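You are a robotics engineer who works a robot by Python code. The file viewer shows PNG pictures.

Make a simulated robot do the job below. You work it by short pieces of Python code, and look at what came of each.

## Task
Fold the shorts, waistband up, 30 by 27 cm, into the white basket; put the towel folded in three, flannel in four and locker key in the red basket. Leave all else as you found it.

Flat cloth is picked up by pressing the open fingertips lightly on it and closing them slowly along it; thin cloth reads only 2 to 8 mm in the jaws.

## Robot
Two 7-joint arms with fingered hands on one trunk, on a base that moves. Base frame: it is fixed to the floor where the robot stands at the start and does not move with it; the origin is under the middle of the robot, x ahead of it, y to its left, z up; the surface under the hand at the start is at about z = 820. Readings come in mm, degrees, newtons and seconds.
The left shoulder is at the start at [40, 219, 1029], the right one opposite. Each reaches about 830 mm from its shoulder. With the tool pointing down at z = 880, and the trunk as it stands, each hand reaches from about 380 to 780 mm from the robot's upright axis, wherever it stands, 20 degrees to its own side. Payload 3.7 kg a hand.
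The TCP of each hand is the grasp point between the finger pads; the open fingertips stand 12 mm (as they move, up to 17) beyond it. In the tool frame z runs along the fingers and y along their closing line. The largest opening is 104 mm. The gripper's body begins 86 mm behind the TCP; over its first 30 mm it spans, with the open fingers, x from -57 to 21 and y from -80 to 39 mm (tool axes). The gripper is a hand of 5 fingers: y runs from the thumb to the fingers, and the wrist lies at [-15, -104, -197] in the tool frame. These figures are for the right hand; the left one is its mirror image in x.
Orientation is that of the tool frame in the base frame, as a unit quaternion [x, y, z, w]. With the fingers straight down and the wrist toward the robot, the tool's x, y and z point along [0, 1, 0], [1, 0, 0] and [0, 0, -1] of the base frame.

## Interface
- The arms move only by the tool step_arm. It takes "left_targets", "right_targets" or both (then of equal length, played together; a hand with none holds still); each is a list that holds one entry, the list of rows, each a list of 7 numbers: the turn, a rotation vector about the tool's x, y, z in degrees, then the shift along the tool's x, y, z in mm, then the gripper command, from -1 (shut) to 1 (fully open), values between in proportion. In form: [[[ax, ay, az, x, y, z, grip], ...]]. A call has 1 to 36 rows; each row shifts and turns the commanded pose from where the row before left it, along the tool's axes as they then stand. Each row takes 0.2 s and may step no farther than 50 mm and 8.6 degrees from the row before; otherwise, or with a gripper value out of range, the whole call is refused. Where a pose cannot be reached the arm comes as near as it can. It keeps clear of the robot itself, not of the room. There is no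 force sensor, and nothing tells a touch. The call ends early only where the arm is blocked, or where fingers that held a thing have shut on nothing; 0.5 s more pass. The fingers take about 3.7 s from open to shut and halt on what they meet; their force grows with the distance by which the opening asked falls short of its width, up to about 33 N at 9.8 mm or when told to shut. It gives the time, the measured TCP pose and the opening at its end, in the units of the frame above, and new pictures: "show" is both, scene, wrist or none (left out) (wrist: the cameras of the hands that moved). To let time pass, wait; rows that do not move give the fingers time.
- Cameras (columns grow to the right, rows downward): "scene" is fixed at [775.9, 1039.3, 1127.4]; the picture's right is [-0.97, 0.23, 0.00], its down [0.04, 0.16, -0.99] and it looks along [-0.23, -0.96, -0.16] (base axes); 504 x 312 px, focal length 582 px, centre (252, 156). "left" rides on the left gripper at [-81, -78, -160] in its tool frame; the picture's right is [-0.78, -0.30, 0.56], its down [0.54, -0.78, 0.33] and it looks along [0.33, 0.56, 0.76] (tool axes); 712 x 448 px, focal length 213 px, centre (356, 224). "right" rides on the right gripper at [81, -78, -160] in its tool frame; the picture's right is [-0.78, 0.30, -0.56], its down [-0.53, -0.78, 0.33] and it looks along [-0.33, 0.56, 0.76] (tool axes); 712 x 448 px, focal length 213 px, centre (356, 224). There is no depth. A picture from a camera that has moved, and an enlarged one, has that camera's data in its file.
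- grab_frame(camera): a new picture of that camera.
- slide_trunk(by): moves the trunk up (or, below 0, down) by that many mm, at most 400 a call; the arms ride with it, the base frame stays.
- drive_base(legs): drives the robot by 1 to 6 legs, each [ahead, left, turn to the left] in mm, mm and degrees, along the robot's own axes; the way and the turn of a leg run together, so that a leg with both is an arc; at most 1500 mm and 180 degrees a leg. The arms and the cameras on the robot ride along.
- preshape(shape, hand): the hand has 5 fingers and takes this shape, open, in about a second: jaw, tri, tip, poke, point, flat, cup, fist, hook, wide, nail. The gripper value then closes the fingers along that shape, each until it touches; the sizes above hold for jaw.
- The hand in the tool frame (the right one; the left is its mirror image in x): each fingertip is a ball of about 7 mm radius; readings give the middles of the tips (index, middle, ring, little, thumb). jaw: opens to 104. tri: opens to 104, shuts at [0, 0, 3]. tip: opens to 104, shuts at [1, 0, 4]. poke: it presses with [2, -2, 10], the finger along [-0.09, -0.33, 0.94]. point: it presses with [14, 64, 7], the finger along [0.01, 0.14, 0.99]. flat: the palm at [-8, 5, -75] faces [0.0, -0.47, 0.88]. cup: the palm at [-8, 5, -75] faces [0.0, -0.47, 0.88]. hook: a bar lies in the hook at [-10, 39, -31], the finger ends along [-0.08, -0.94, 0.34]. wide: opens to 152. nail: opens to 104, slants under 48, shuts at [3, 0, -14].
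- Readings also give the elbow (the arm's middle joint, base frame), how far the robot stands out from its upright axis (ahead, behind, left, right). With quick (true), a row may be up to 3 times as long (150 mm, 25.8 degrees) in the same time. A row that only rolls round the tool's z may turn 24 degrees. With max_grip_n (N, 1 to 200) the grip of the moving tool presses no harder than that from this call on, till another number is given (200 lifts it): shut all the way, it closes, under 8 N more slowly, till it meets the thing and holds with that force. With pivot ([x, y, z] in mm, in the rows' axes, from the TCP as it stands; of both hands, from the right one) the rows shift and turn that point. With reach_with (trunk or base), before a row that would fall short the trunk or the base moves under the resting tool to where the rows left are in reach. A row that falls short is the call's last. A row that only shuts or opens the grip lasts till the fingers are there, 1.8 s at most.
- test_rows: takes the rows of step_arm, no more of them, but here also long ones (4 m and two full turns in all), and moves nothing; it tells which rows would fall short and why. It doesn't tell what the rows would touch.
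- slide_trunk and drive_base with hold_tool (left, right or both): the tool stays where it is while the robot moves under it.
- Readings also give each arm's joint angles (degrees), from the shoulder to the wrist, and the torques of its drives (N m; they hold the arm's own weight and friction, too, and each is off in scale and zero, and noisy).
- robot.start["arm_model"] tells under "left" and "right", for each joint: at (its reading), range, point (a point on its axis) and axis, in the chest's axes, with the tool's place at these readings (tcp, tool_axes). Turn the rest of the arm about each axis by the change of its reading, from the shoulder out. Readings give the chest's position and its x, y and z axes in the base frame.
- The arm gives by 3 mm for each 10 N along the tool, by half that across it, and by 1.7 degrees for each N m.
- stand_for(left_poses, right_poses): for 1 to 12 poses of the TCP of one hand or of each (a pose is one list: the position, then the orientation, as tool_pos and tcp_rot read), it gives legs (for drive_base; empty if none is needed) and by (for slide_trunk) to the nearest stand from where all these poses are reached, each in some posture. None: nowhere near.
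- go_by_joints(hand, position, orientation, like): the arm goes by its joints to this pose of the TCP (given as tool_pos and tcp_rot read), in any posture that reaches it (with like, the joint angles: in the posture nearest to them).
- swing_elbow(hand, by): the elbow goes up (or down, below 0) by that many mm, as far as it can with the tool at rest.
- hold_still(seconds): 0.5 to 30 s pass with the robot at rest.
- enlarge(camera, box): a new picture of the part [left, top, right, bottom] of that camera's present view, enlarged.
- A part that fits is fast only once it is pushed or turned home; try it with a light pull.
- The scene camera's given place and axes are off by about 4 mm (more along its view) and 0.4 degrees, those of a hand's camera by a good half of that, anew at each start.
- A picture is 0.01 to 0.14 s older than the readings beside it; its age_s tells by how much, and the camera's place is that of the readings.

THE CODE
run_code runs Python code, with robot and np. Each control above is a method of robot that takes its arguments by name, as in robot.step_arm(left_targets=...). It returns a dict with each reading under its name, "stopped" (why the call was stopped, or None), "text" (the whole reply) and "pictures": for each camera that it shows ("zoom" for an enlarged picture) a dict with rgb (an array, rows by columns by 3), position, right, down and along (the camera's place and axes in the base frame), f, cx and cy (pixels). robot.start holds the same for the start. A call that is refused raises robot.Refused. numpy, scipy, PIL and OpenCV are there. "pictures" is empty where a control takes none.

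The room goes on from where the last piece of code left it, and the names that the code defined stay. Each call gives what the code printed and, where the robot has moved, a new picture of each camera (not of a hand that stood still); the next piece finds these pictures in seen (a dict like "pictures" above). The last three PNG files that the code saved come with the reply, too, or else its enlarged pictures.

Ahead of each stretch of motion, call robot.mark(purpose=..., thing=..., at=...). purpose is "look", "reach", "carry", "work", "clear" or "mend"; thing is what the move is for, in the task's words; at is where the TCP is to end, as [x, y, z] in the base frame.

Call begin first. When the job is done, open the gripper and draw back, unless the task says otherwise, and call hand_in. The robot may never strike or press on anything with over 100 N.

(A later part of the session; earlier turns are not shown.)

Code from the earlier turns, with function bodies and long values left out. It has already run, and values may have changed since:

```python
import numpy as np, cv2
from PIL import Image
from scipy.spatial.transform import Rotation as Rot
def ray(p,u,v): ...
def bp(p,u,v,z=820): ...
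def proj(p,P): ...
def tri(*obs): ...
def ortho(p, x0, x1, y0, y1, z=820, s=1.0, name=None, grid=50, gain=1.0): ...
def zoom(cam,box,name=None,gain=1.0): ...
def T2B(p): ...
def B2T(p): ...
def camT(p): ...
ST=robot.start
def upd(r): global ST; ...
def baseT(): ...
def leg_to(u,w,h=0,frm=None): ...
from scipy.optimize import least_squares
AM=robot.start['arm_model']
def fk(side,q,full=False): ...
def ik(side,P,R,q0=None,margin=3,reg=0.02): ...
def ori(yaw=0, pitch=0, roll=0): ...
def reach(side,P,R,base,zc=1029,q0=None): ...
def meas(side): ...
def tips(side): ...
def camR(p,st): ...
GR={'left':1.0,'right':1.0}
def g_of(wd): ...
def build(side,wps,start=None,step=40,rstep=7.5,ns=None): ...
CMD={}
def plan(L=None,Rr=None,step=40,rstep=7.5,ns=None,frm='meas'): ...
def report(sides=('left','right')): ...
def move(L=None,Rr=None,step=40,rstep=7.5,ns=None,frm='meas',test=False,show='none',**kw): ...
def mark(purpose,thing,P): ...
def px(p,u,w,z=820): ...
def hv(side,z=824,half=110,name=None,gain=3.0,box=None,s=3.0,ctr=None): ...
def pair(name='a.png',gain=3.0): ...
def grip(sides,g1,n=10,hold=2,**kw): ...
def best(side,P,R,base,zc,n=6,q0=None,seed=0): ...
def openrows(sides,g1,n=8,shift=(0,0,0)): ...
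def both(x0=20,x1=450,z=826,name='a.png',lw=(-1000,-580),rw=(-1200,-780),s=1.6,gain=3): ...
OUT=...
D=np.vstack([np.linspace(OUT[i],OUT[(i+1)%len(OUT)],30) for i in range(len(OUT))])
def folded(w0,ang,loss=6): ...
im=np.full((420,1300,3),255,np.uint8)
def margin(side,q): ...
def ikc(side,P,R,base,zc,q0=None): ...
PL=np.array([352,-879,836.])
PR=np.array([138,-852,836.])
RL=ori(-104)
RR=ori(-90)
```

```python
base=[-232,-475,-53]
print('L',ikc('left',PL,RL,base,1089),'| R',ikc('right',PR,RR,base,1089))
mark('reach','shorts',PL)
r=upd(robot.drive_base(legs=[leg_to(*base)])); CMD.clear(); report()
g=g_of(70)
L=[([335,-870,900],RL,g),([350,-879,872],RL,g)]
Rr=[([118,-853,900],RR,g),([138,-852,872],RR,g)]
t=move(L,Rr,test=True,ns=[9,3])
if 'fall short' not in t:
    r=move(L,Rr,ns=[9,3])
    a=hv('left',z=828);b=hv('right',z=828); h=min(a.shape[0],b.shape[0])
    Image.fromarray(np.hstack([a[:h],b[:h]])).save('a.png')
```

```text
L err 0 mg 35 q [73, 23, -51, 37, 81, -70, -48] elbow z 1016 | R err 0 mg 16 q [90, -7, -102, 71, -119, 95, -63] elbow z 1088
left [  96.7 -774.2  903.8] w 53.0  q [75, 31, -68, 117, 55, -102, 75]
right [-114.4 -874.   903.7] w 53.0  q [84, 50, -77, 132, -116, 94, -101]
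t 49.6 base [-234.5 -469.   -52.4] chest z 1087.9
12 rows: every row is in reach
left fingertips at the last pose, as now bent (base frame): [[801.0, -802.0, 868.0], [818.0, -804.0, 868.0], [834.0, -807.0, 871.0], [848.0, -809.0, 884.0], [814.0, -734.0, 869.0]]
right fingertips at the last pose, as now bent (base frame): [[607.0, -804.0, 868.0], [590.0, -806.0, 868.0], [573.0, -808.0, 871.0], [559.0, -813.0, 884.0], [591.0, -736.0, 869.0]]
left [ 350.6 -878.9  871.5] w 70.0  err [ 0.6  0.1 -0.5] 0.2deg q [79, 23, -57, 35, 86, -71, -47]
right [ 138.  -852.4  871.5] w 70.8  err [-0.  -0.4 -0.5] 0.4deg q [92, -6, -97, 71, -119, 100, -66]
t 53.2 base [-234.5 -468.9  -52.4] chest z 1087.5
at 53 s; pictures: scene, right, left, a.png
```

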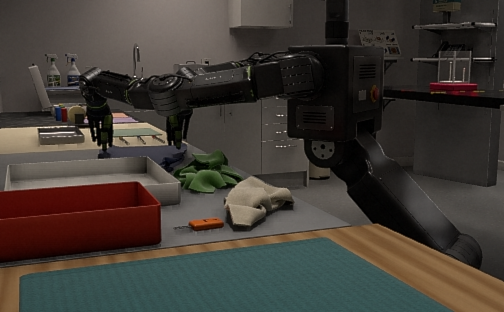

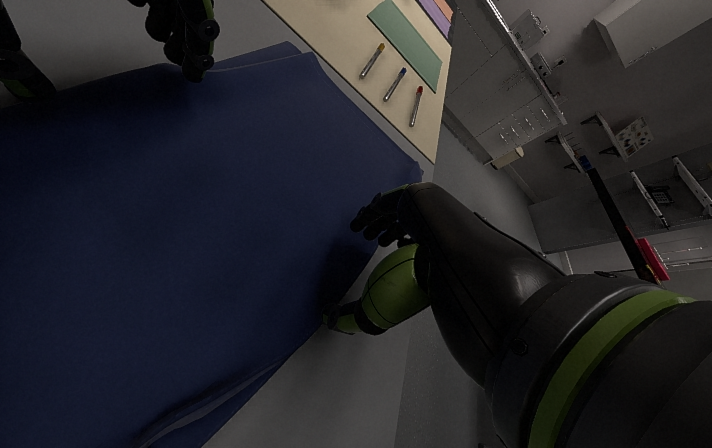

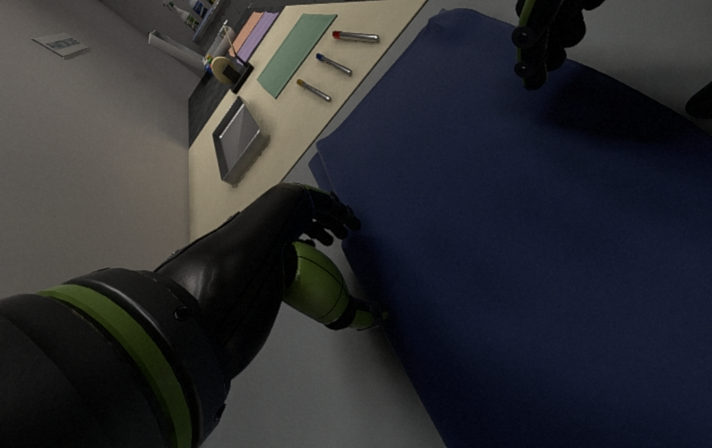

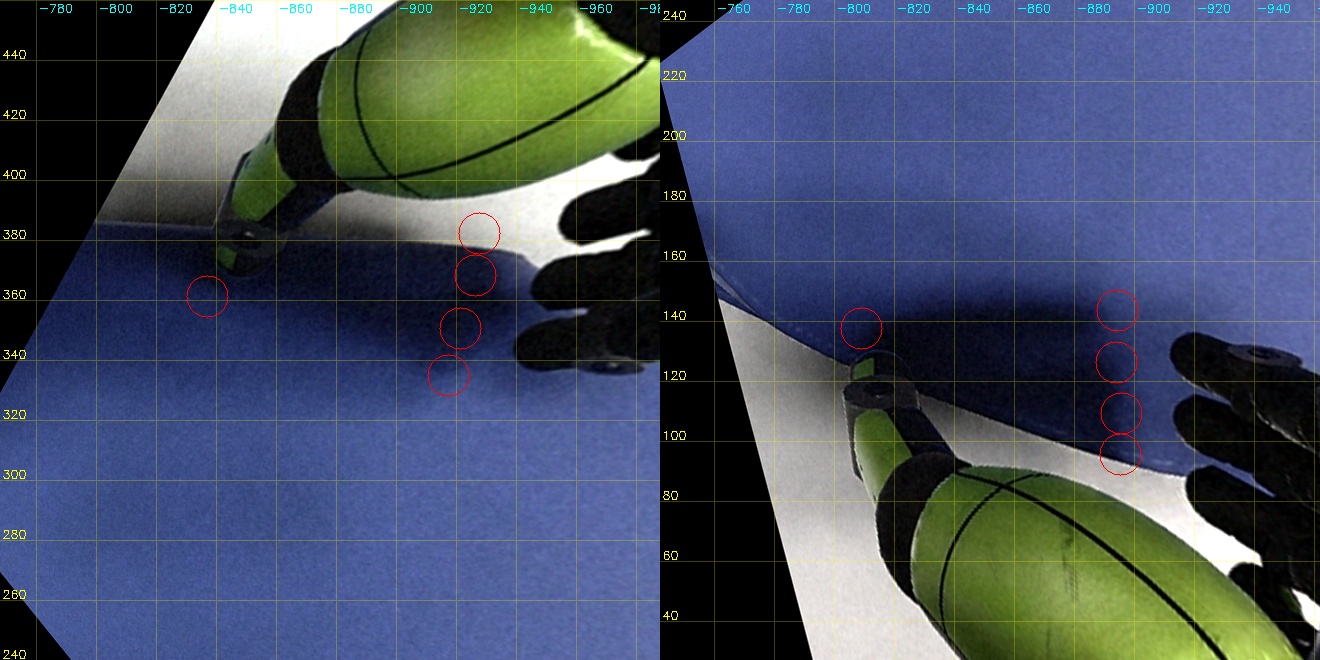

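```python
a=ortho(camT(zoom('left',[250,0,712,448])),20,430,-1190,-740,z=828,s=1.5,gain=2.6)
b=ortho(camT(zoom('right',[0,0,462,448])),20,430,-1190,-680,z=828,s=1.5,gain=2.6)
Image.fromarray(np.hstack([a,b])).save('a.png')
z=zoom('scene',[60,60,260,200],'b.png',2.5)
PL=np.array([347,-879,836.]);PR=np.array([143,-853,836.])
L=[([*PL[:2],848],RL,g),([*PL[:2],834],RL,g)]
Rr=[([*PR[:2],848],RR,g),([*PR[:2],834],RR,g)]
t=move(L,Rr,test=True,ns=[2,3],frm='cmd')
```

```text
5 rows: every row is in reach
left fingertips at the last pose, as now bent (base frame): [[797.0, -810.0, 830.0], [814.0, -812.0, 830.0], [830.0, -814.0, 833.0], [845.0, -814.0, 846.0], [812.0, -727.0, 831.0]]
right fingertips at the last pose, as now bent (base frame): [[613.0, -812.0, 830.0], [596.0, -815.0, 830.0], [579.0, -818.0, 833.0], [565.0, -820.0, 847.0], [596.0, -729.0, 831.0]]
at 53 s; pictures: scene, a.png, b.png
```

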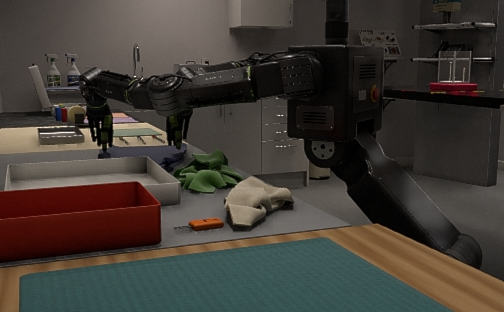

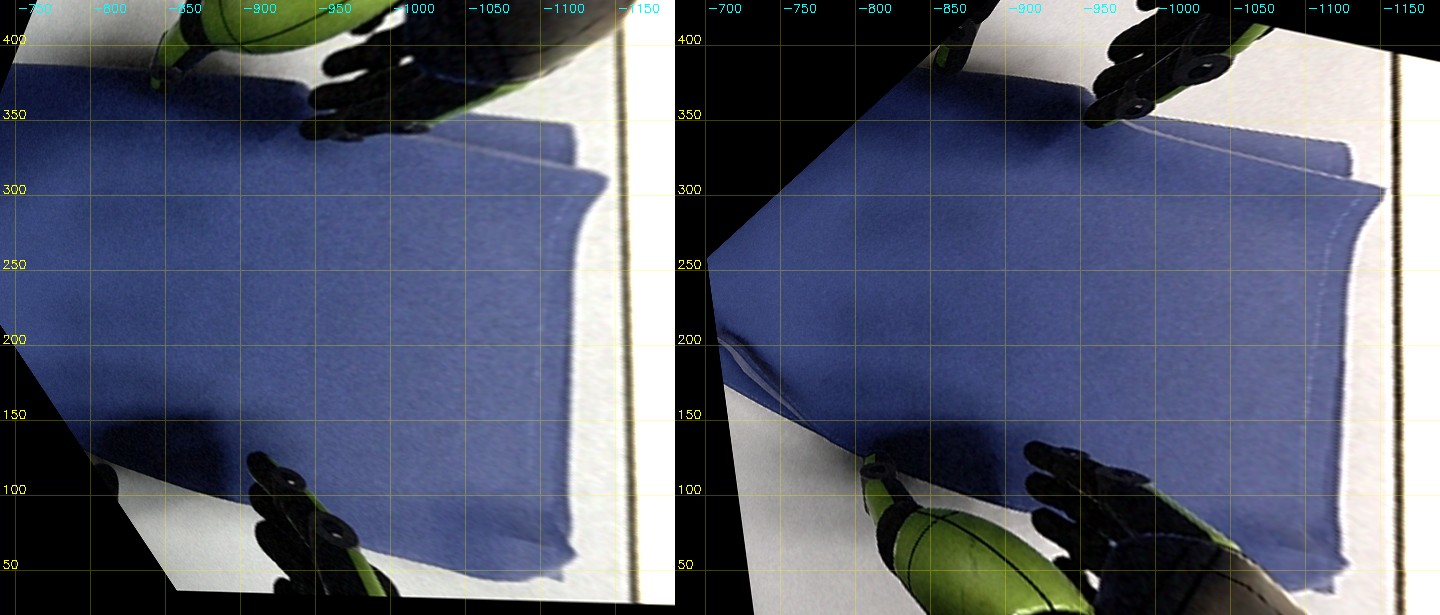

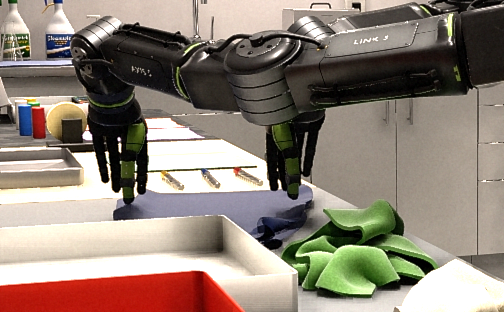

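```python
r=move(L,Rr,ns=[2,3],frm='cmd')
for s in('left','right'): print(s,ST[s+'_joint torques'])
```

```text
left [ 347.6 -879.1  838.5] w 70.2  err [ 0.6 -0.1  4.5] 0.6deg q [76, 23, -58, 35, 88, -67, -48]
right [ 143.3 -853.4  837.3] w 69.2  err [ 0.3 -0.4  3.3] 0.6deg q [86, -8, -96, 68, -126, 99, -68]
t 54.7 base [-234.5 -468.9  -52.4] chest z 1088.9
left [11.69, 0.74, 2.17, 2.9, 0.14, 0.21, -0.06]
right [13.17, -2.19, 3.94, -0.26, -0.06, -0.14, -0.12]
at 55 s; pictures: scene, right, left
```

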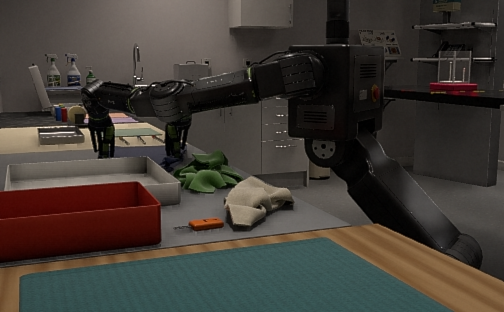

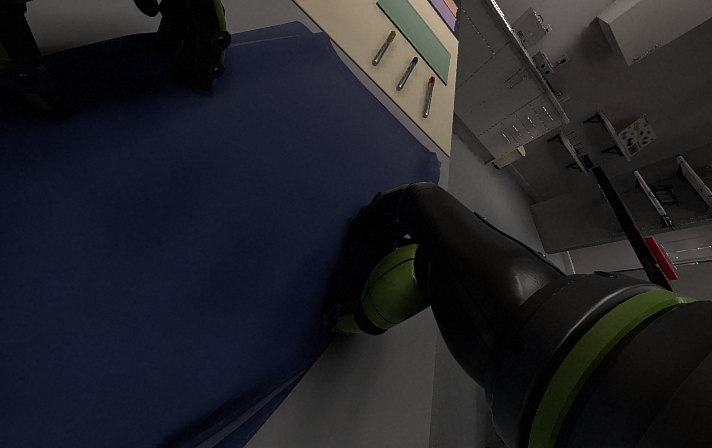

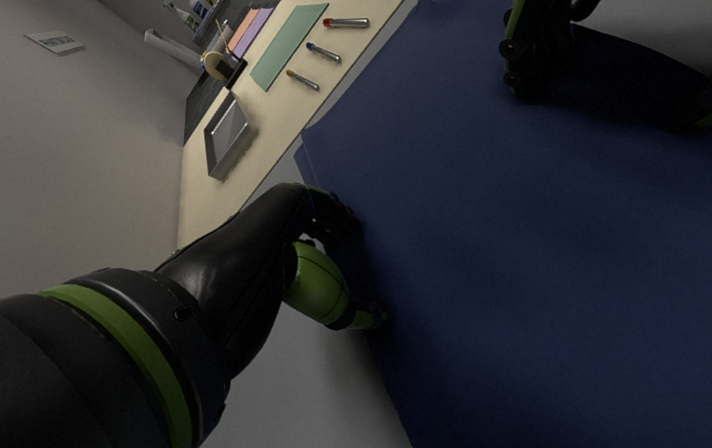

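```python
mark('work','shorts',PL)
r=grip(('left','right'),-1,n=6,hold=1)
_=pair(); z=zoom('scene',[60,100,220,200],'b.png',2.5)
```

```text
left [ 346.4 -878.7  837.4] w 10.0  err [-0.6  0.3  3.4] 0.4deg q [76, 22, -58, 35, 88, -67, -48]
right [ 143.6 -853.7  837.8] w 10.2  err [ 0.6 -0.7  3.8] 0.6deg q [86, -7, -96, 68, -126, 99, -67]
t 57.0 base [-234.5 -468.9  -52.4] chest z 1088.8
left tq [12.63, 2.28, 2.2, 2.75, -0.07, 0.24, -0.11] tips [[-7.2, 13.3, 4.5], [11.7, 11.1, 3.1], [27.0, 7.8, 0.8], [43.0, 8.3, -12.1], [-4.2, -2.3, -1.0]]
right tq [11.93, -1.41, 3.54, -0.49, 0.32, 0.35, -0.24] tips [[8.6, 12.5, 4.2], [-11.8, 13.0, 2.5], [-27.0, 10.6, 0.6], [-43.3, 10.6, -12.1], [3.6, -3.6, -0.4]]
at 58 s; pictures: scene, right, left, a.png, b.png
```

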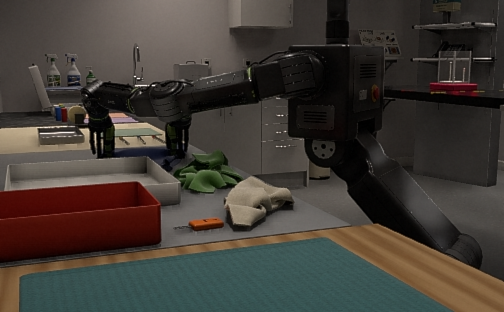

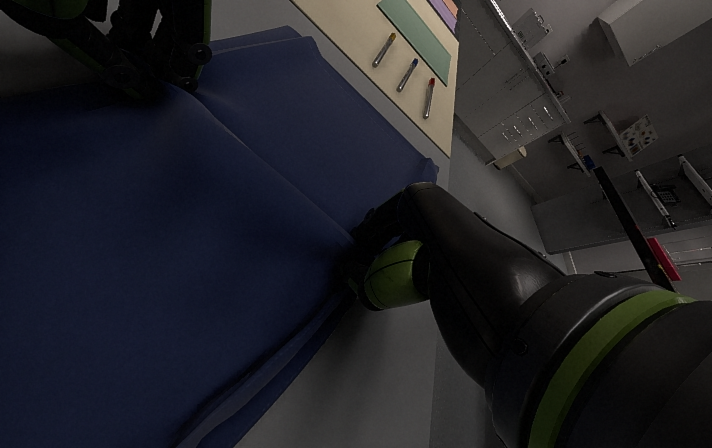

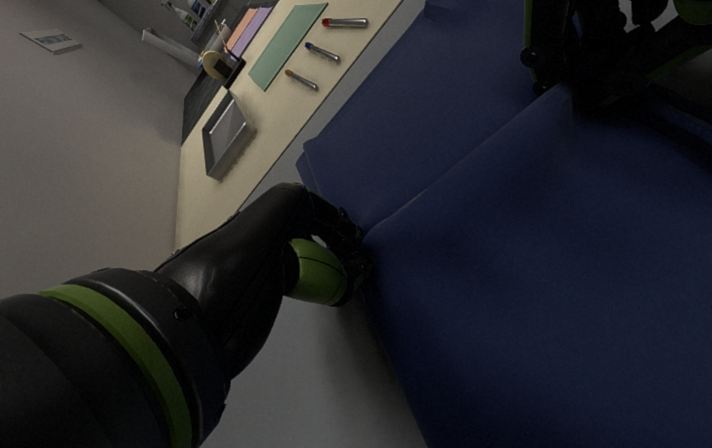

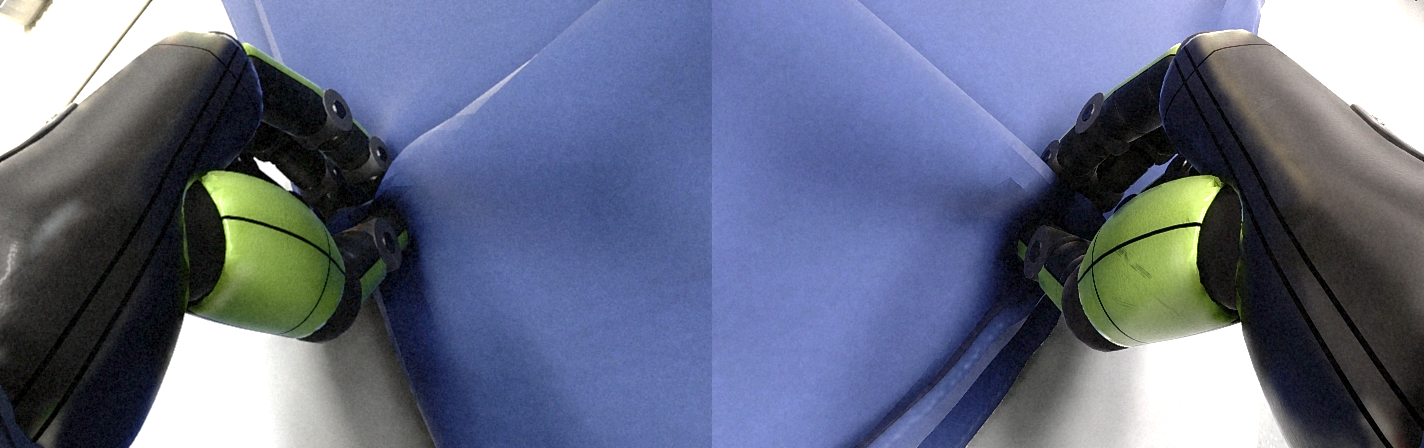

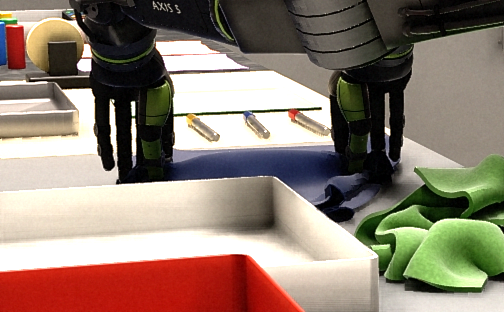

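```python
L=[([*PL[:2],865],RL,-1),([*PL[:2],1010],RL,-1)]
Rr=[([*PR[:2],865],RR,-1),([*PR[:2],1010],RR,-1)]
t=move(L,Rr,test=True,ns=[3,8],frm='cmd')
if 'fall short' not in t:
    mark('carry','shorts',[560,-332,845])
    r=move(L,Rr,ns=[3,8],frm='cmd')
    z=zoom('scene',[40,50,260,200],'b.png',2.5)
```

```text
11 rows: every row is in reach
left fingertips at the last pose, as now bent (base frame): [[799.0, -781.0, 1006.0], [818.0, -782.0, 1007.0], [834.0, -778.0, 1009.0], [849.0, -781.0, 1022.0], [804.0, -767.0, 1011.0]]
right fingertips at the last pose, as now bent (base frame): [[608.0, -783.0, 1005.0], [591.0, -783.0, 1007.0], [574.0, -781.0, 1009.0], [560.0, -783.0, 1022.0], [603.0, -768.0, 1009.0]]
left [ 347.4 -878.3 1009.4] w 1.0  err [ 0.4  0.7 -0.6] 0.3deg q [94, 19, -56, 27, 86, -83, -45]
right [ 143.8 -852.8 1009.2] w 4.8  err [ 0.8  0.2 -0.8] 0.2deg q [107, -8, -91, 64, -109, 106, -76]
t 60.4 base [-234.5 -468.9  -52.4] chest z 1088.8
at 61 s; pictures: scene, right, left, b.png
```

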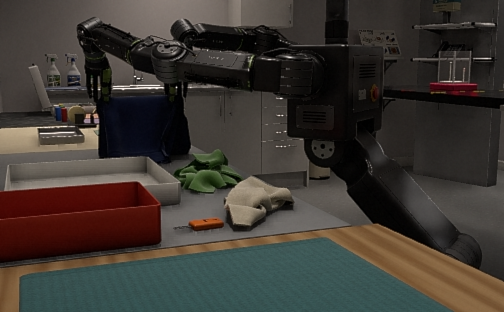

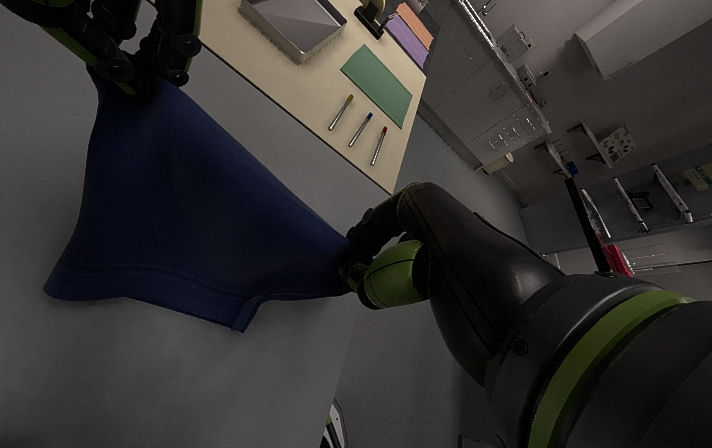

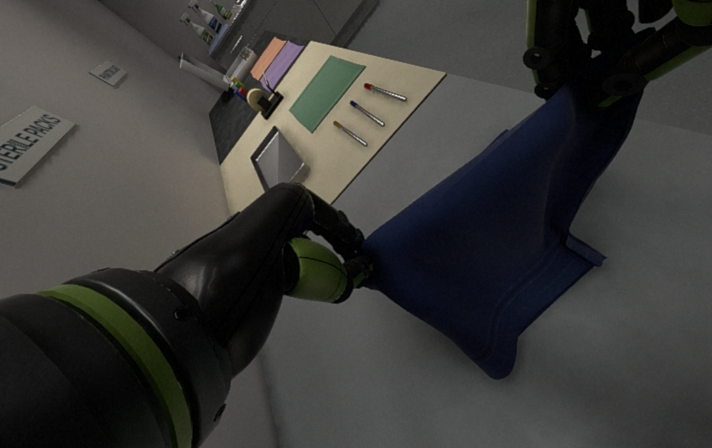

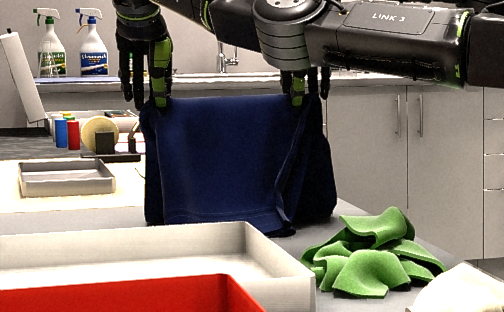

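```python
print(ST['left_fingertips'],ST['right_fingertips'])
r=upd(robot.slide_trunk(by=135)); CMD.clear(); report()
def Rz(a): return Rot.from_euler('z',a,degrees=True).as_matrix()
def rigid(ctr,dyaw,n=1,src=None):
    """both hands moved as one body: mid point to ctr, turned by dyaw"""
    src=src or {s:meas(s) for s in('left','right')}
    c0=(src['left'][0]+src['right'][0])/2; out={'left':[],'right':[]}
    for i in range(1,n+1):
        f=i/n; Q=Rz(dyaw*f); c=c0+(np.array(ctr,float)-c0)*f
        for s in out: out[s].append((c+Q@(src[s][0]-c0),Q@src[s][1],GR[s]))
    return out['left'],out['right']
def lineyaw():
    d=meas('left')[0]-meas('right')[0]; return np.degrees(np.arctan2(d[1],d[0]))-90, np.linalg.norm(d)
b=baseT(); ly,sep=lineyaw(); print(ly,sep)
ctr=np.r_[b[:2],0]+Rz(b[2])@np.array([470,0,1178])
L,Rr=rigid(ctr,b[2]-ly,n=4)
t=move(L,Rr,test=True,ns=[3]*4)
```

```text
[[-6.2, 12.7, 5.5], [9.6, 8.8, 3.5], [27.9, 1.5, 0.0], [43.8, 2.8, -11.9], [-4.3, -2.5, 0.1]] [[7.2, 14.1, 5.2], [-10.5, 10.0, 3.5], [-27.6, 5.0, 1.3], [-42.7, 6.1, -11.8], [3.1, -3.3, 0.9]]
left [ 348.6 -878.9 1143.9] w 0.8  q [95, 19, -58, 27, 88, -82, -45]
right [ 144.1 -852.6 1143.5] w 2.5  q [107, -8, -91, 65, -109, 106, -75]
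t 63.3 base [-234.5 -468.9  -52.4] chest z 1223.6
-97.34435131129489 206.20332199069932
12 rows: every row is in reach
left fingertips at the last pose, as now bent (base frame): [[583.0, -712.0, 1172.0], [593.0, -700.0, 1174.0], [603.0, -682.0, 1178.0], [616.0, -674.0, 1190.0], [576.0, -699.0, 1178.0]]
right fingertips at the last pose, as now bent (base frame): [[451.0, -849.0, 1173.0], [438.0, -860.0, 1175.0], [422.0, -869.0, 1178.0], [413.0, -883.0, 1191.0], [435.0, -841.0, 1178.0]]
at 64 s; pictures: scene, right, left
```

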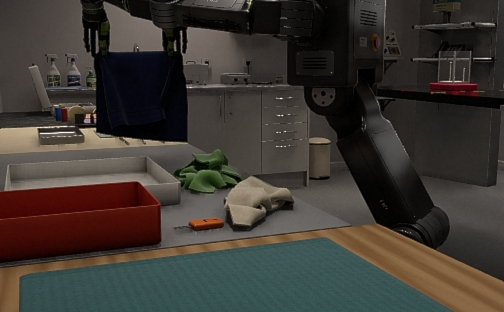

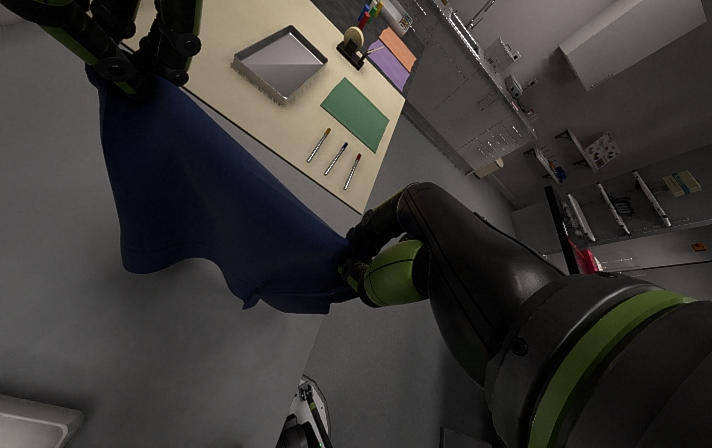

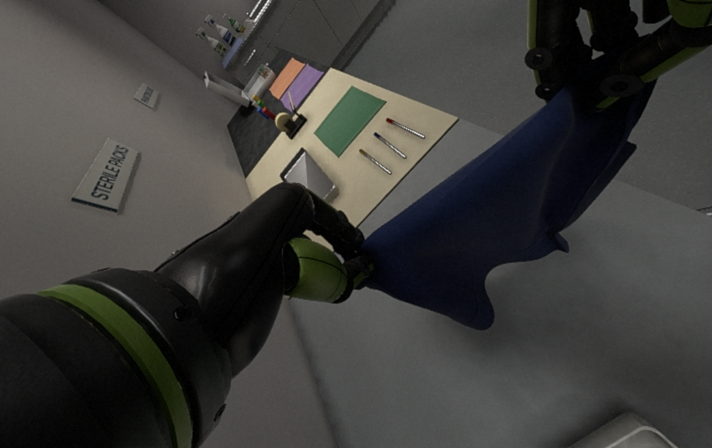

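```python
z=camT(zoom('scene',[60,20,260,160],'b.png',2.5))
def onplane(p,u,v,P0,n):
    o,d=ray(p,u,v); n=np.array(n,float); return o+d*((np.array(P0)-o)@n)/(d@n)
sT=camT(seen['scene']); n=Rz(-7.3)@[0,1,0]; P0=meas('left')[0]
for nm,(u,v) in dict(topL=(96,53),topR=(184,53),botL=(97,134),botR=(187,142)).items(): print(nm,np.round(onplane(sT,u,v,P0,n)))
r=move(L,Rr,ns=[3]*4)
r=upd(robot.drive_base(legs=[leg_to(-145,-440,0)])); CMD.clear(); report(); print(lineyaw())
z=zoom('scene',[0,0,320,230],'c.png',2.2)
```

```text
topL [ 365. -881. 1147.]
topR [ 106. -848. 1148.]
botL [ 372. -882.  906.]
botR [ 102. -847.  872.]
left [ 131.4 -778.6 1177.9] w 0.5  err [-2.3  0.  -0.3] 0.6deg q [93, 35, -63, 113, 68, -101, 63]
right [ -30.9 -904.4 1178.3] w 0.8  err [-1.1 -0.1  0.5] 0.3deg q [110, 39, -84, 113, -103, 87, -113]
t 70.3 base [-234.5 -468.9  -52.4] chest z 1222.8
left [ 323.4 -336.2 1178.7] w 0.2  q [94, 35, -63, 113, 68, -101, 63]
right [ 324.8 -541.8 1178.9] w 0.0  q [110, 39, -84, 113, -103, 87, -113]
t 73.5 base [-1.468e+02 -4.391e+02  1.000e-01] chest z 1222.7
(np.float64(0.377591434956571), np.float64(205.51394113295572))
at 74 s; pictures: scene, right, left, b.png, c.png
```

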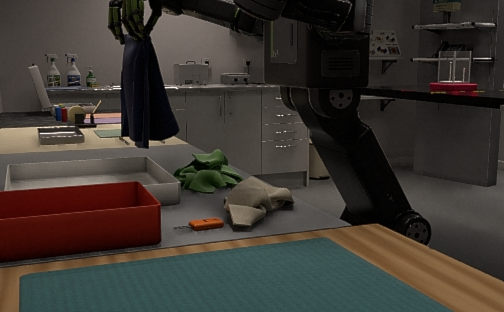

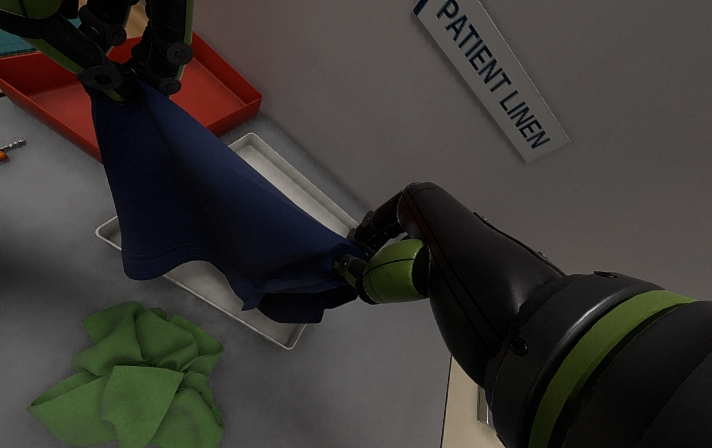

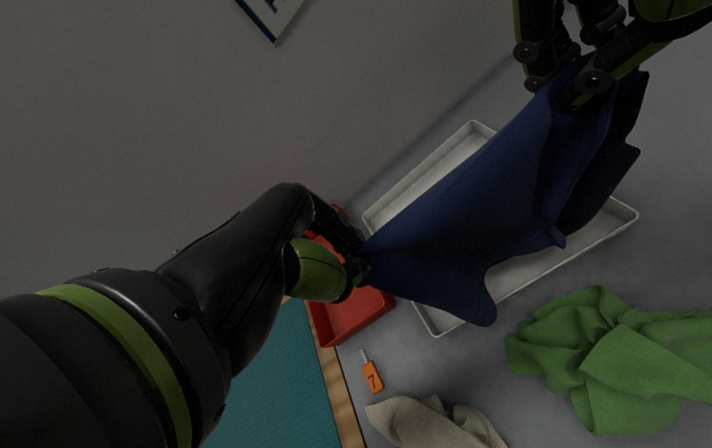

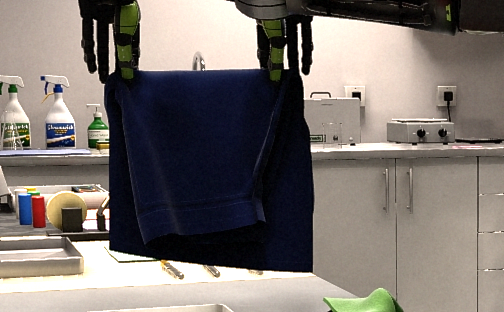

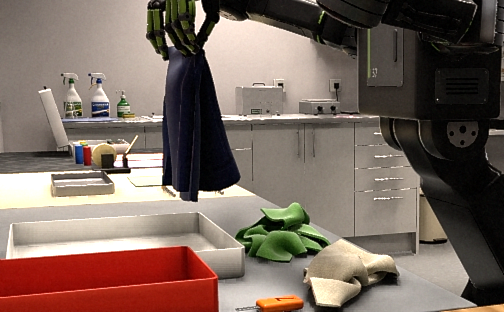

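```python
S5=dict(seen); qr=camT(seen['right']); ql=camT(seen['left']); zT=camT(z)
print('near left',tri((qr,96,232),(ql,435,337)),bp(qr,96,232,870),bp(ql,435,337,870))
print('near right',tri((qr,291,348),(ql,639,215)),bp(qr,291,348,870),bp(ql,639,215,870))
print('far left',bp(qr,250,133,870),'far right',bp(ql,473,121,870))
print('waist bulge',tri((qr,135,279),(ql,488,326),(zT,238,180)))
print('waist near corner',tri((qr,247,310),(ql,563,247)))
print('hem corner a',tri((qr,320,323),(ql,640,152)))
for uv in ((190,200),(163,183),(205,190)): print(uv,[np.round(onplane(zT,*uv,[0,w,0],[0,1,0])) for w in(-320,-450,-570)])
zg5r=camT(zoom('right',[15,285,245,448],'a.png',2.4)); zg5l=camT(zoom('left',[490,275,712,448],'b.png',2.4)); zf5=camT(zoom('left',[340,335,520,448],'c.png',2.0))
```

```text
near left (array([ 270.04994446, -266.70139611,  845.13034285]), [1.1, 1.1]) [ 267.22772437 -277.16584216  870.        ] [ 269.45777937 -273.76649746  870.        ]
near right (array([ 272.99509648, -648.03580416,  848.76534206]), [3.9, 3.9]) [ 267.6895914  -640.74828027  870.        ] [ 275.10860503 -637.23057387  870.        ]
far left [ 605.0993288  -276.09038652  870.        ] far right [ 614.3469132  -631.86517251  870.        ]
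waist bulge (array([ 244.08654285, -379.81672993,  962.0048508 ]), [6.1, 5.7, 5.1])
waist near corner (array([ 279.32766424, -520.3438375 ,  936.2322597 ]), [2.7, 2.7])
hem corner a (array([ 298.36167175, -590.8689763 , 1059.1921586 ]), [4.1, 4.1])
(190, 200) [array([ 341., -320.,  942.]), array([ 319., -450.,  923.]), array([ 298., -570.,  905.])]
(163, 183) [array([ 382., -320.,  971.]), array([ 364., -450.,  954.]), array([ 347., -570.,  939.])]
(205, 190) [array([ 317., -320.,  957.]), array([ 292., -450.,  939.]), array([ 269., -570.,  922.])]
at 75 s; pictures: a.png, b.png, c.png
```

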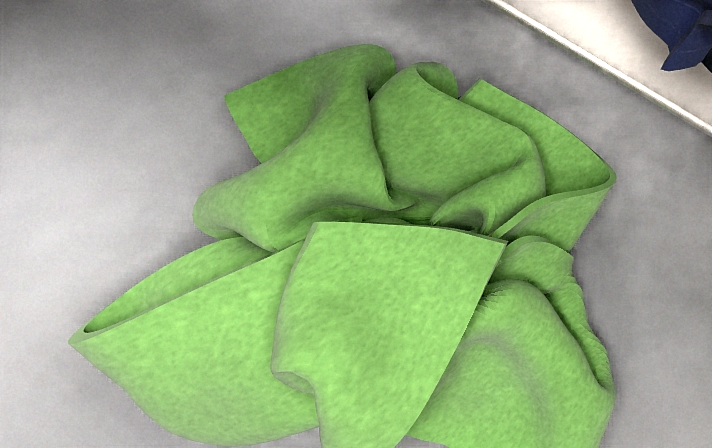

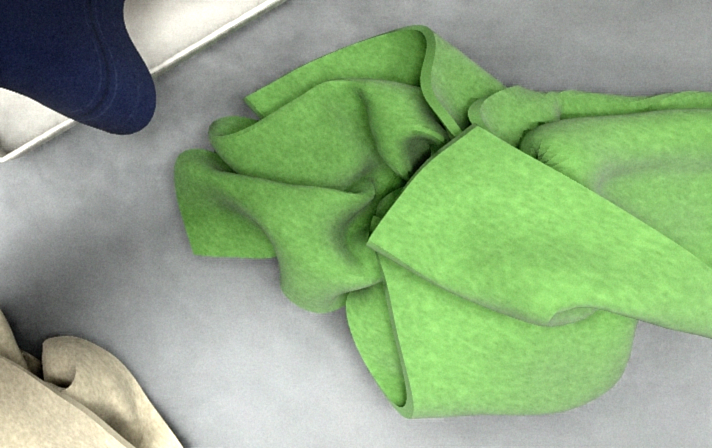

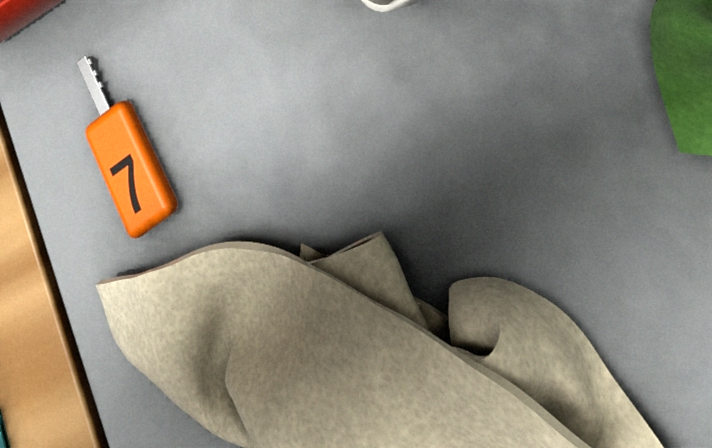

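```python
zs=camT(zoom('scene',[80,70,220,157],'a.png',4.0))
zr=camT(zoom('right',[100,160,400,349],'b.png',4.0))
zl=camT(zoom('left',[420,40,712,340],'c.png',4.0))
```

```text
at 75 s; pictures: a.png, b.png, c.png
```

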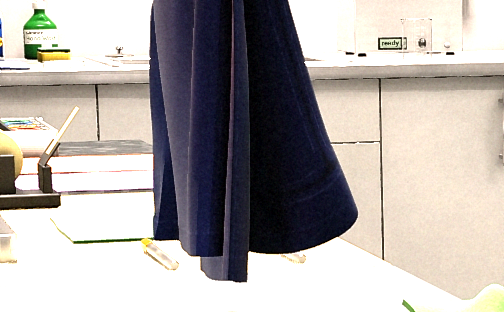

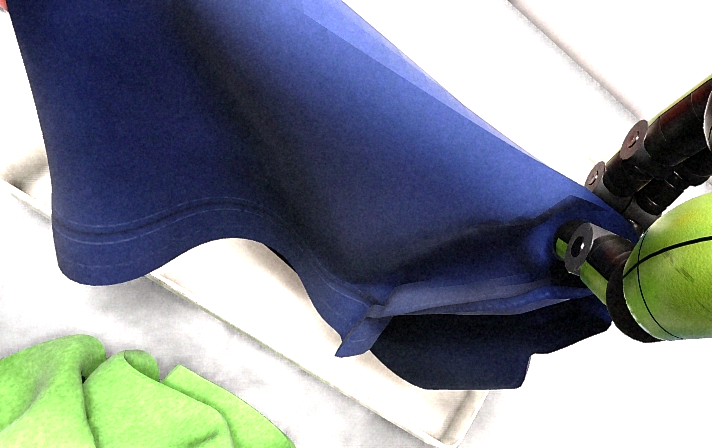

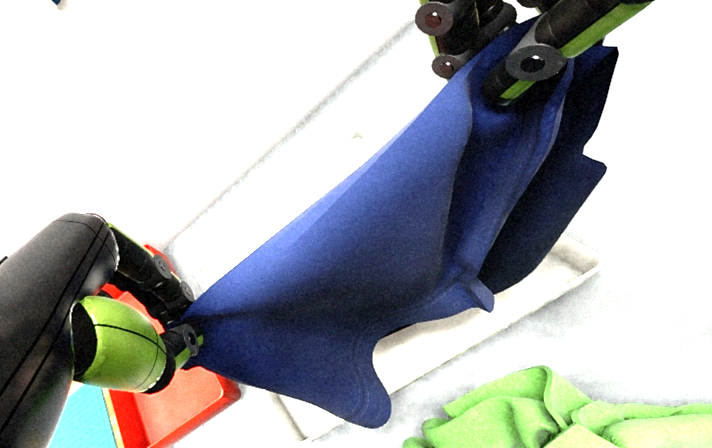

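```python
r=upd(robot.slide_trunk(by=-72)); CMD.clear(); report()
RL=meas('left')[1]; RR=meas('right')[1]
wl,wr=-339,-545
pts=[(326,1090),(362,1058),(440,992)]
L=[([u,wl,z-(8 if i<2 else 4)],RL,-1) for i,(u,z) in enumerate(pts)]
Rr=[([u,wr,z],RR,-1) for u,z in pts]
t=move(L,Rr,test=True,ns=[2,4,7])
if 'fall short' not in t:
    r=move(L,Rr,ns=[2,4,7])
    zs=camT(zoom('scene',[0,90,220,226],'a.png',3.0))
```

```text
left [ 323.1 -335.7 1107.3] w 0.2  q [93, 35, -63, 113, 68, -101, 63]
right [ 324.7 -541.1 1107.4] w 0.0  q [110, 39, -84, 113, -103, 87, -113]
t 76.6 base [-1.469e+02 -4.391e+02  1.000e-01] chest z 1151.2
13 rows: every row is in reach
left fingertips at the last pose, as now bent (base frame): [[840.0, -227.0, 981.0], [838.0, -212.0, 982.0], [828.0, -194.0, 987.0], [830.0, -179.0, 999.0], [825.0, -224.0, 986.0]]
right fingertips at the last pose, as now bent (base frame): [[868.0, -417.0, 986.0], [864.0, -434.0, 988.0], [864.0, -454.0, 990.0], [870.0, -468.0, 1004.0], [853.0, -419.0, 991.0]]
left [ 440.3 -338.6  986.6] w 0.2  err [ 0.3  0.4 -1.4] 0.2deg q [81, 30, -71, 92, 53, -82, 52]
right [ 440.  -545.6  991.3] w 0.0  err [-0.  -0.6 -0.7] 0.1deg q [96, 33, -91, 93, -116, 70, -123]
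t 80.4 base [-1.468e+02 -4.391e+02  1.000e-01] chest z 1151.2
at 81 s; pictures: scene, right, left, a.png
```

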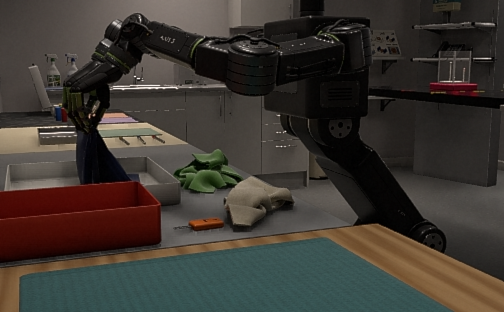

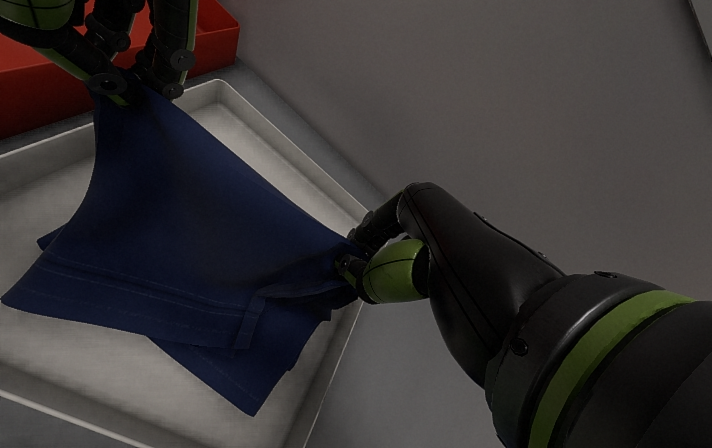

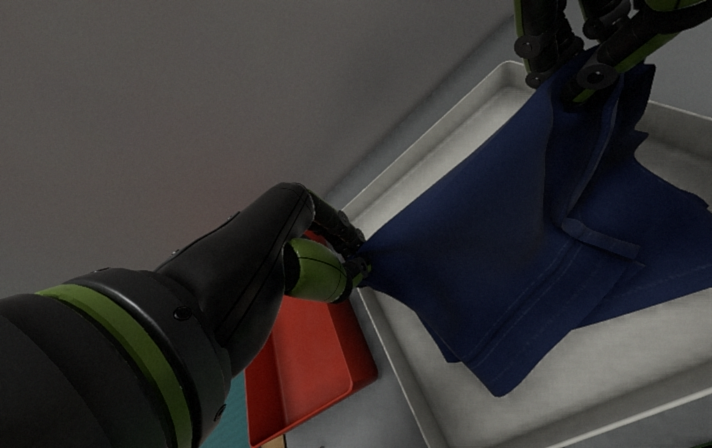

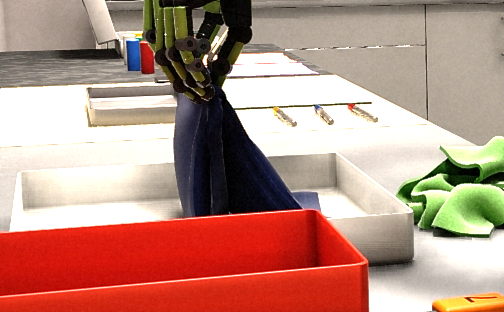

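```python
both(x0=230,x1=650,z=826,lw=(-680,-240),rw=(-680,-240),s=1.5,gain=2.5)
a=ortho(camT(seen['left']),230,650,-680,-240,z=826,s=1.5,gain=2.5);b=ortho(camT(seen['right']),230,650,-680,-240,z=826,s=1.5,gain=2.5)
Image.fromarray(np.hstack([a,b])).save('a.png')
```

```text
at 81 s; pictures: a.png
```

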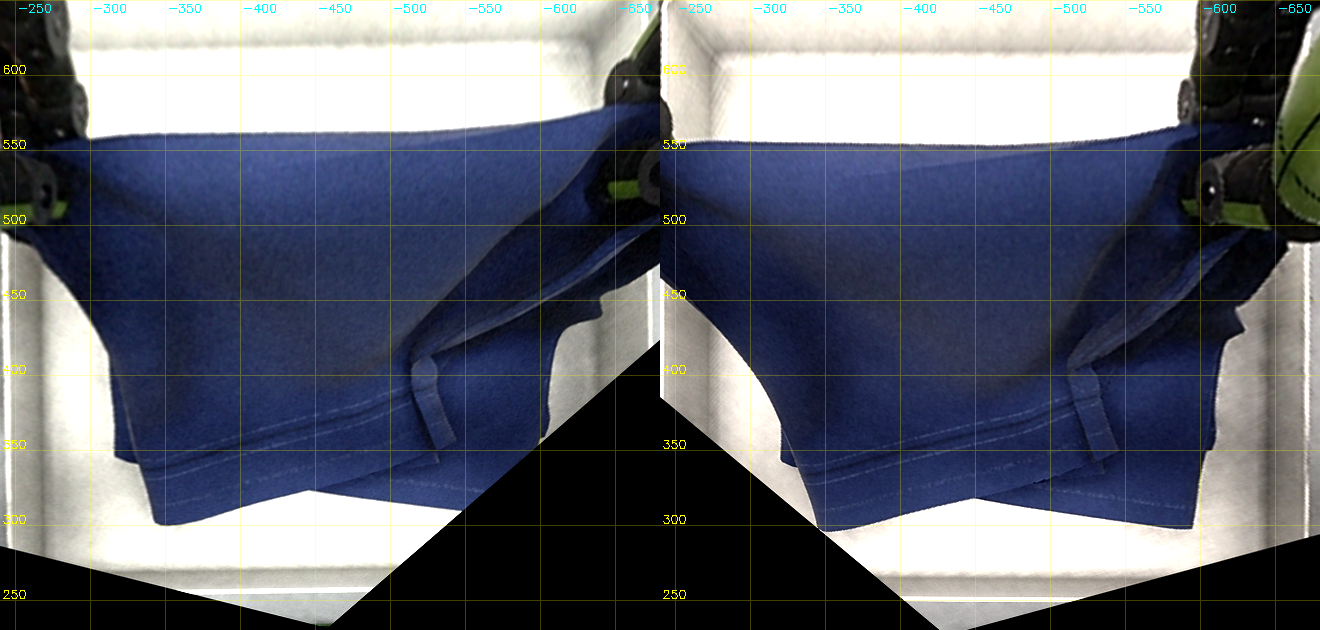

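```python
pts=[(505,928),(545,880),(556,851)]
L=[([u,wl+2,z],RL,-1) for u,z in pts]
Rr=[([u,wr,z],RR,-1) for u,z in pts]
t=move(L,Rr,test=True,ns=[5,4,3],frm='cmd')
def ov(x0,x1,w0,w1,z=826,s=1.5,gain=2.5,name='a.png'):
    a=ortho(camT(robot.grab_frame(camera='left')['pictures']['left']),x0,x1,w0,w1,z=z,s=s,gain=gain);b=ortho(camT(robot.grab_frame(camera='right')['pictures']['right']),x0,x1,w0,w1,z=z,s=s,gain=gain)
    Image.fromarray(np.hstack([a,b])).save(name)
if 'fall short' not in t:
    r=move(L,Rr,ns=[5,4,3],frm='cmd')
    ov(230,650,-680,-240,z=830)
```

```text
12 rows: every row is in reach
left fingertips at the last pose, as now bent (base frame): [[955.0, -210.0, 844.0], [953.0, -195.0, 845.0], [943.0, -176.0, 850.0], [945.0, -161.0, 862.0], [940.0, -206.0, 849.0]]
right fingertips at the last pose, as now bent (base frame): [[983.0, -402.0, 845.0], [979.0, -419.0, 848.0], [979.0, -438.0, 850.0], [985.0, -452.0, 863.0], [968.0, -404.0, 851.0]]
left [ 556.9 -336.5  851.4] w 0.2  err [0.9 0.5 0.4] 0.2deg q [73, 13, -74, 48, 50, -55, 33]
right [ 557.3 -546.1  851.6] w 0.0  err [ 1.3 -1.1  0.6] 0.1deg q [81, 15, -93, 48, -115, 48, -143]
t 83.3 base [-1.468e+02 -4.391e+02  1.000e-01] chest z 1151.1
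at 83 s; pictures: scene, right, left, a.png
```

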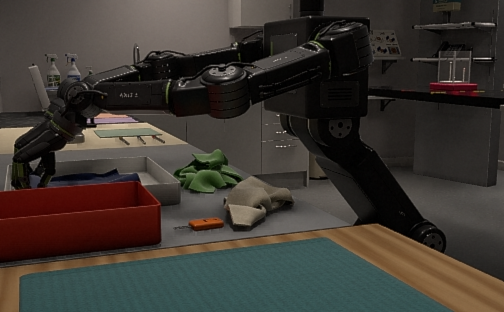

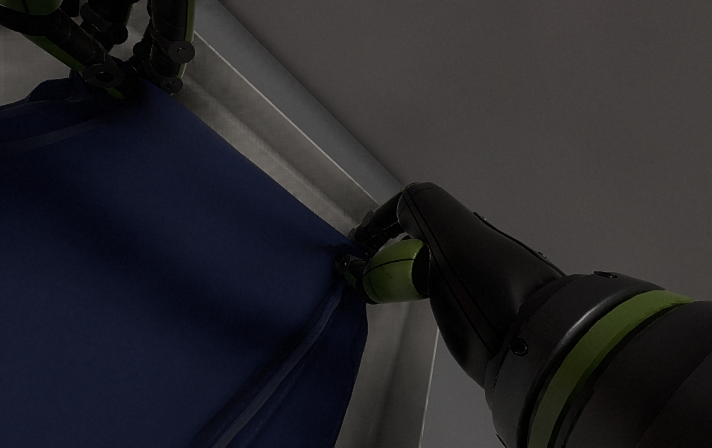

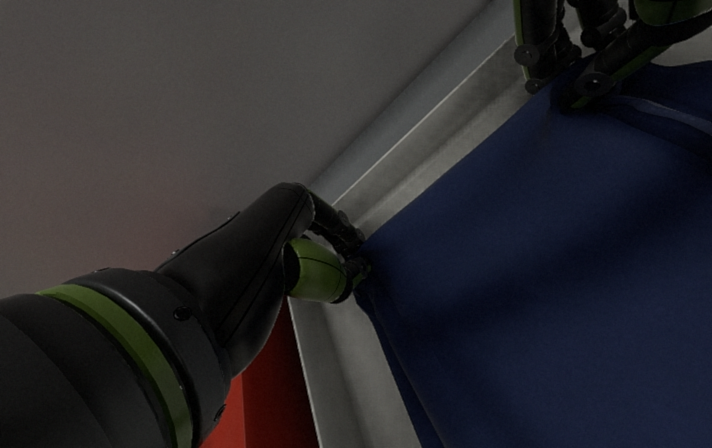

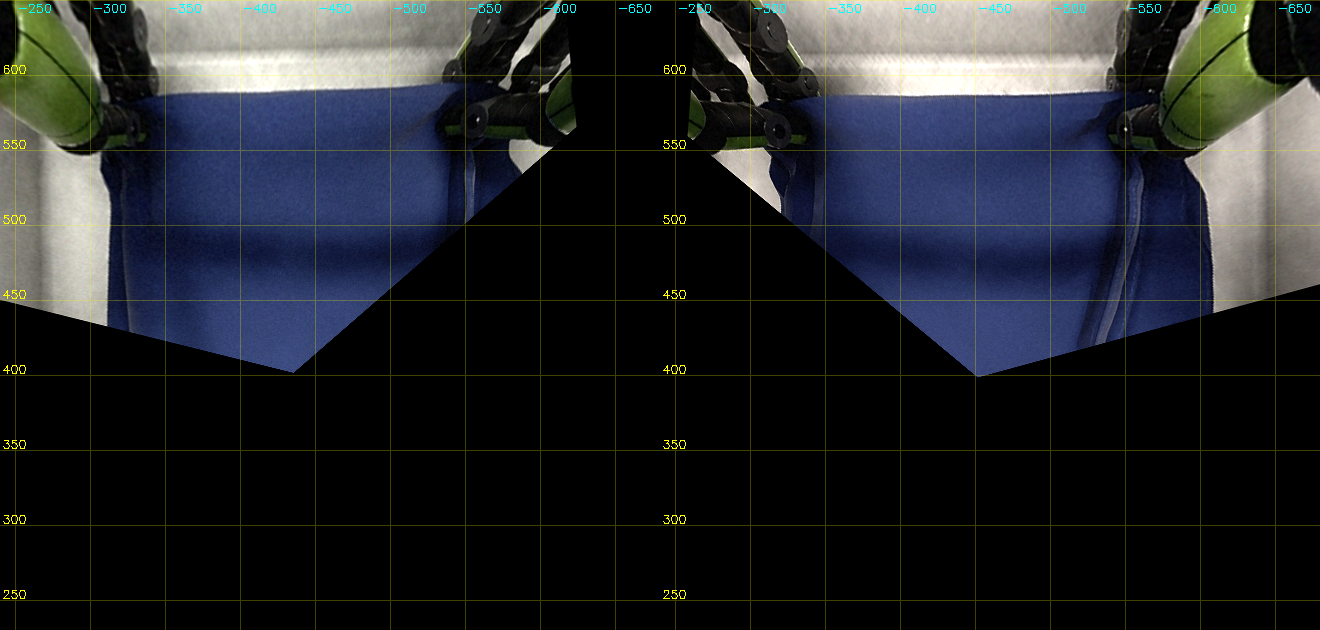

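```python
mark('clear','shorts',[552,-545,890])
g=g_of(40)
L=[([556,wl+2,852],RL,g),([556,wl+2,856],RL,g),([552,wl+2,892],RL,g)]
Rr=[([556,wr,852],RR,g),([556,wr,856],RR,g),([552,wr,892],RR,g)]
r=move(L,Rr,ns=[2,3,4],frm='cmd')
_=pair('a.png'); zs=camT(zoom('scene',[0,110,200,234],'b.png',3.0))
```

```text
left [ 553.4 -336.4  890.9] w 40.5  err [ 1.4  0.6 -1.1] 0.0deg q [77, 15, -74, 53, 52, -60, 34]
right [ 553.1 -545.5  891.9] w 39.5  err [ 1.1 -0.5 -0.1] 0.1deg q [85, 17, -92, 54, -114, 52, -142]
t 86.4 base [-1.468e+02 -4.391e+02  1.000e-01] chest z 1151.3
at 86 s; pictures: scene, right, left, a.png, b.png
```

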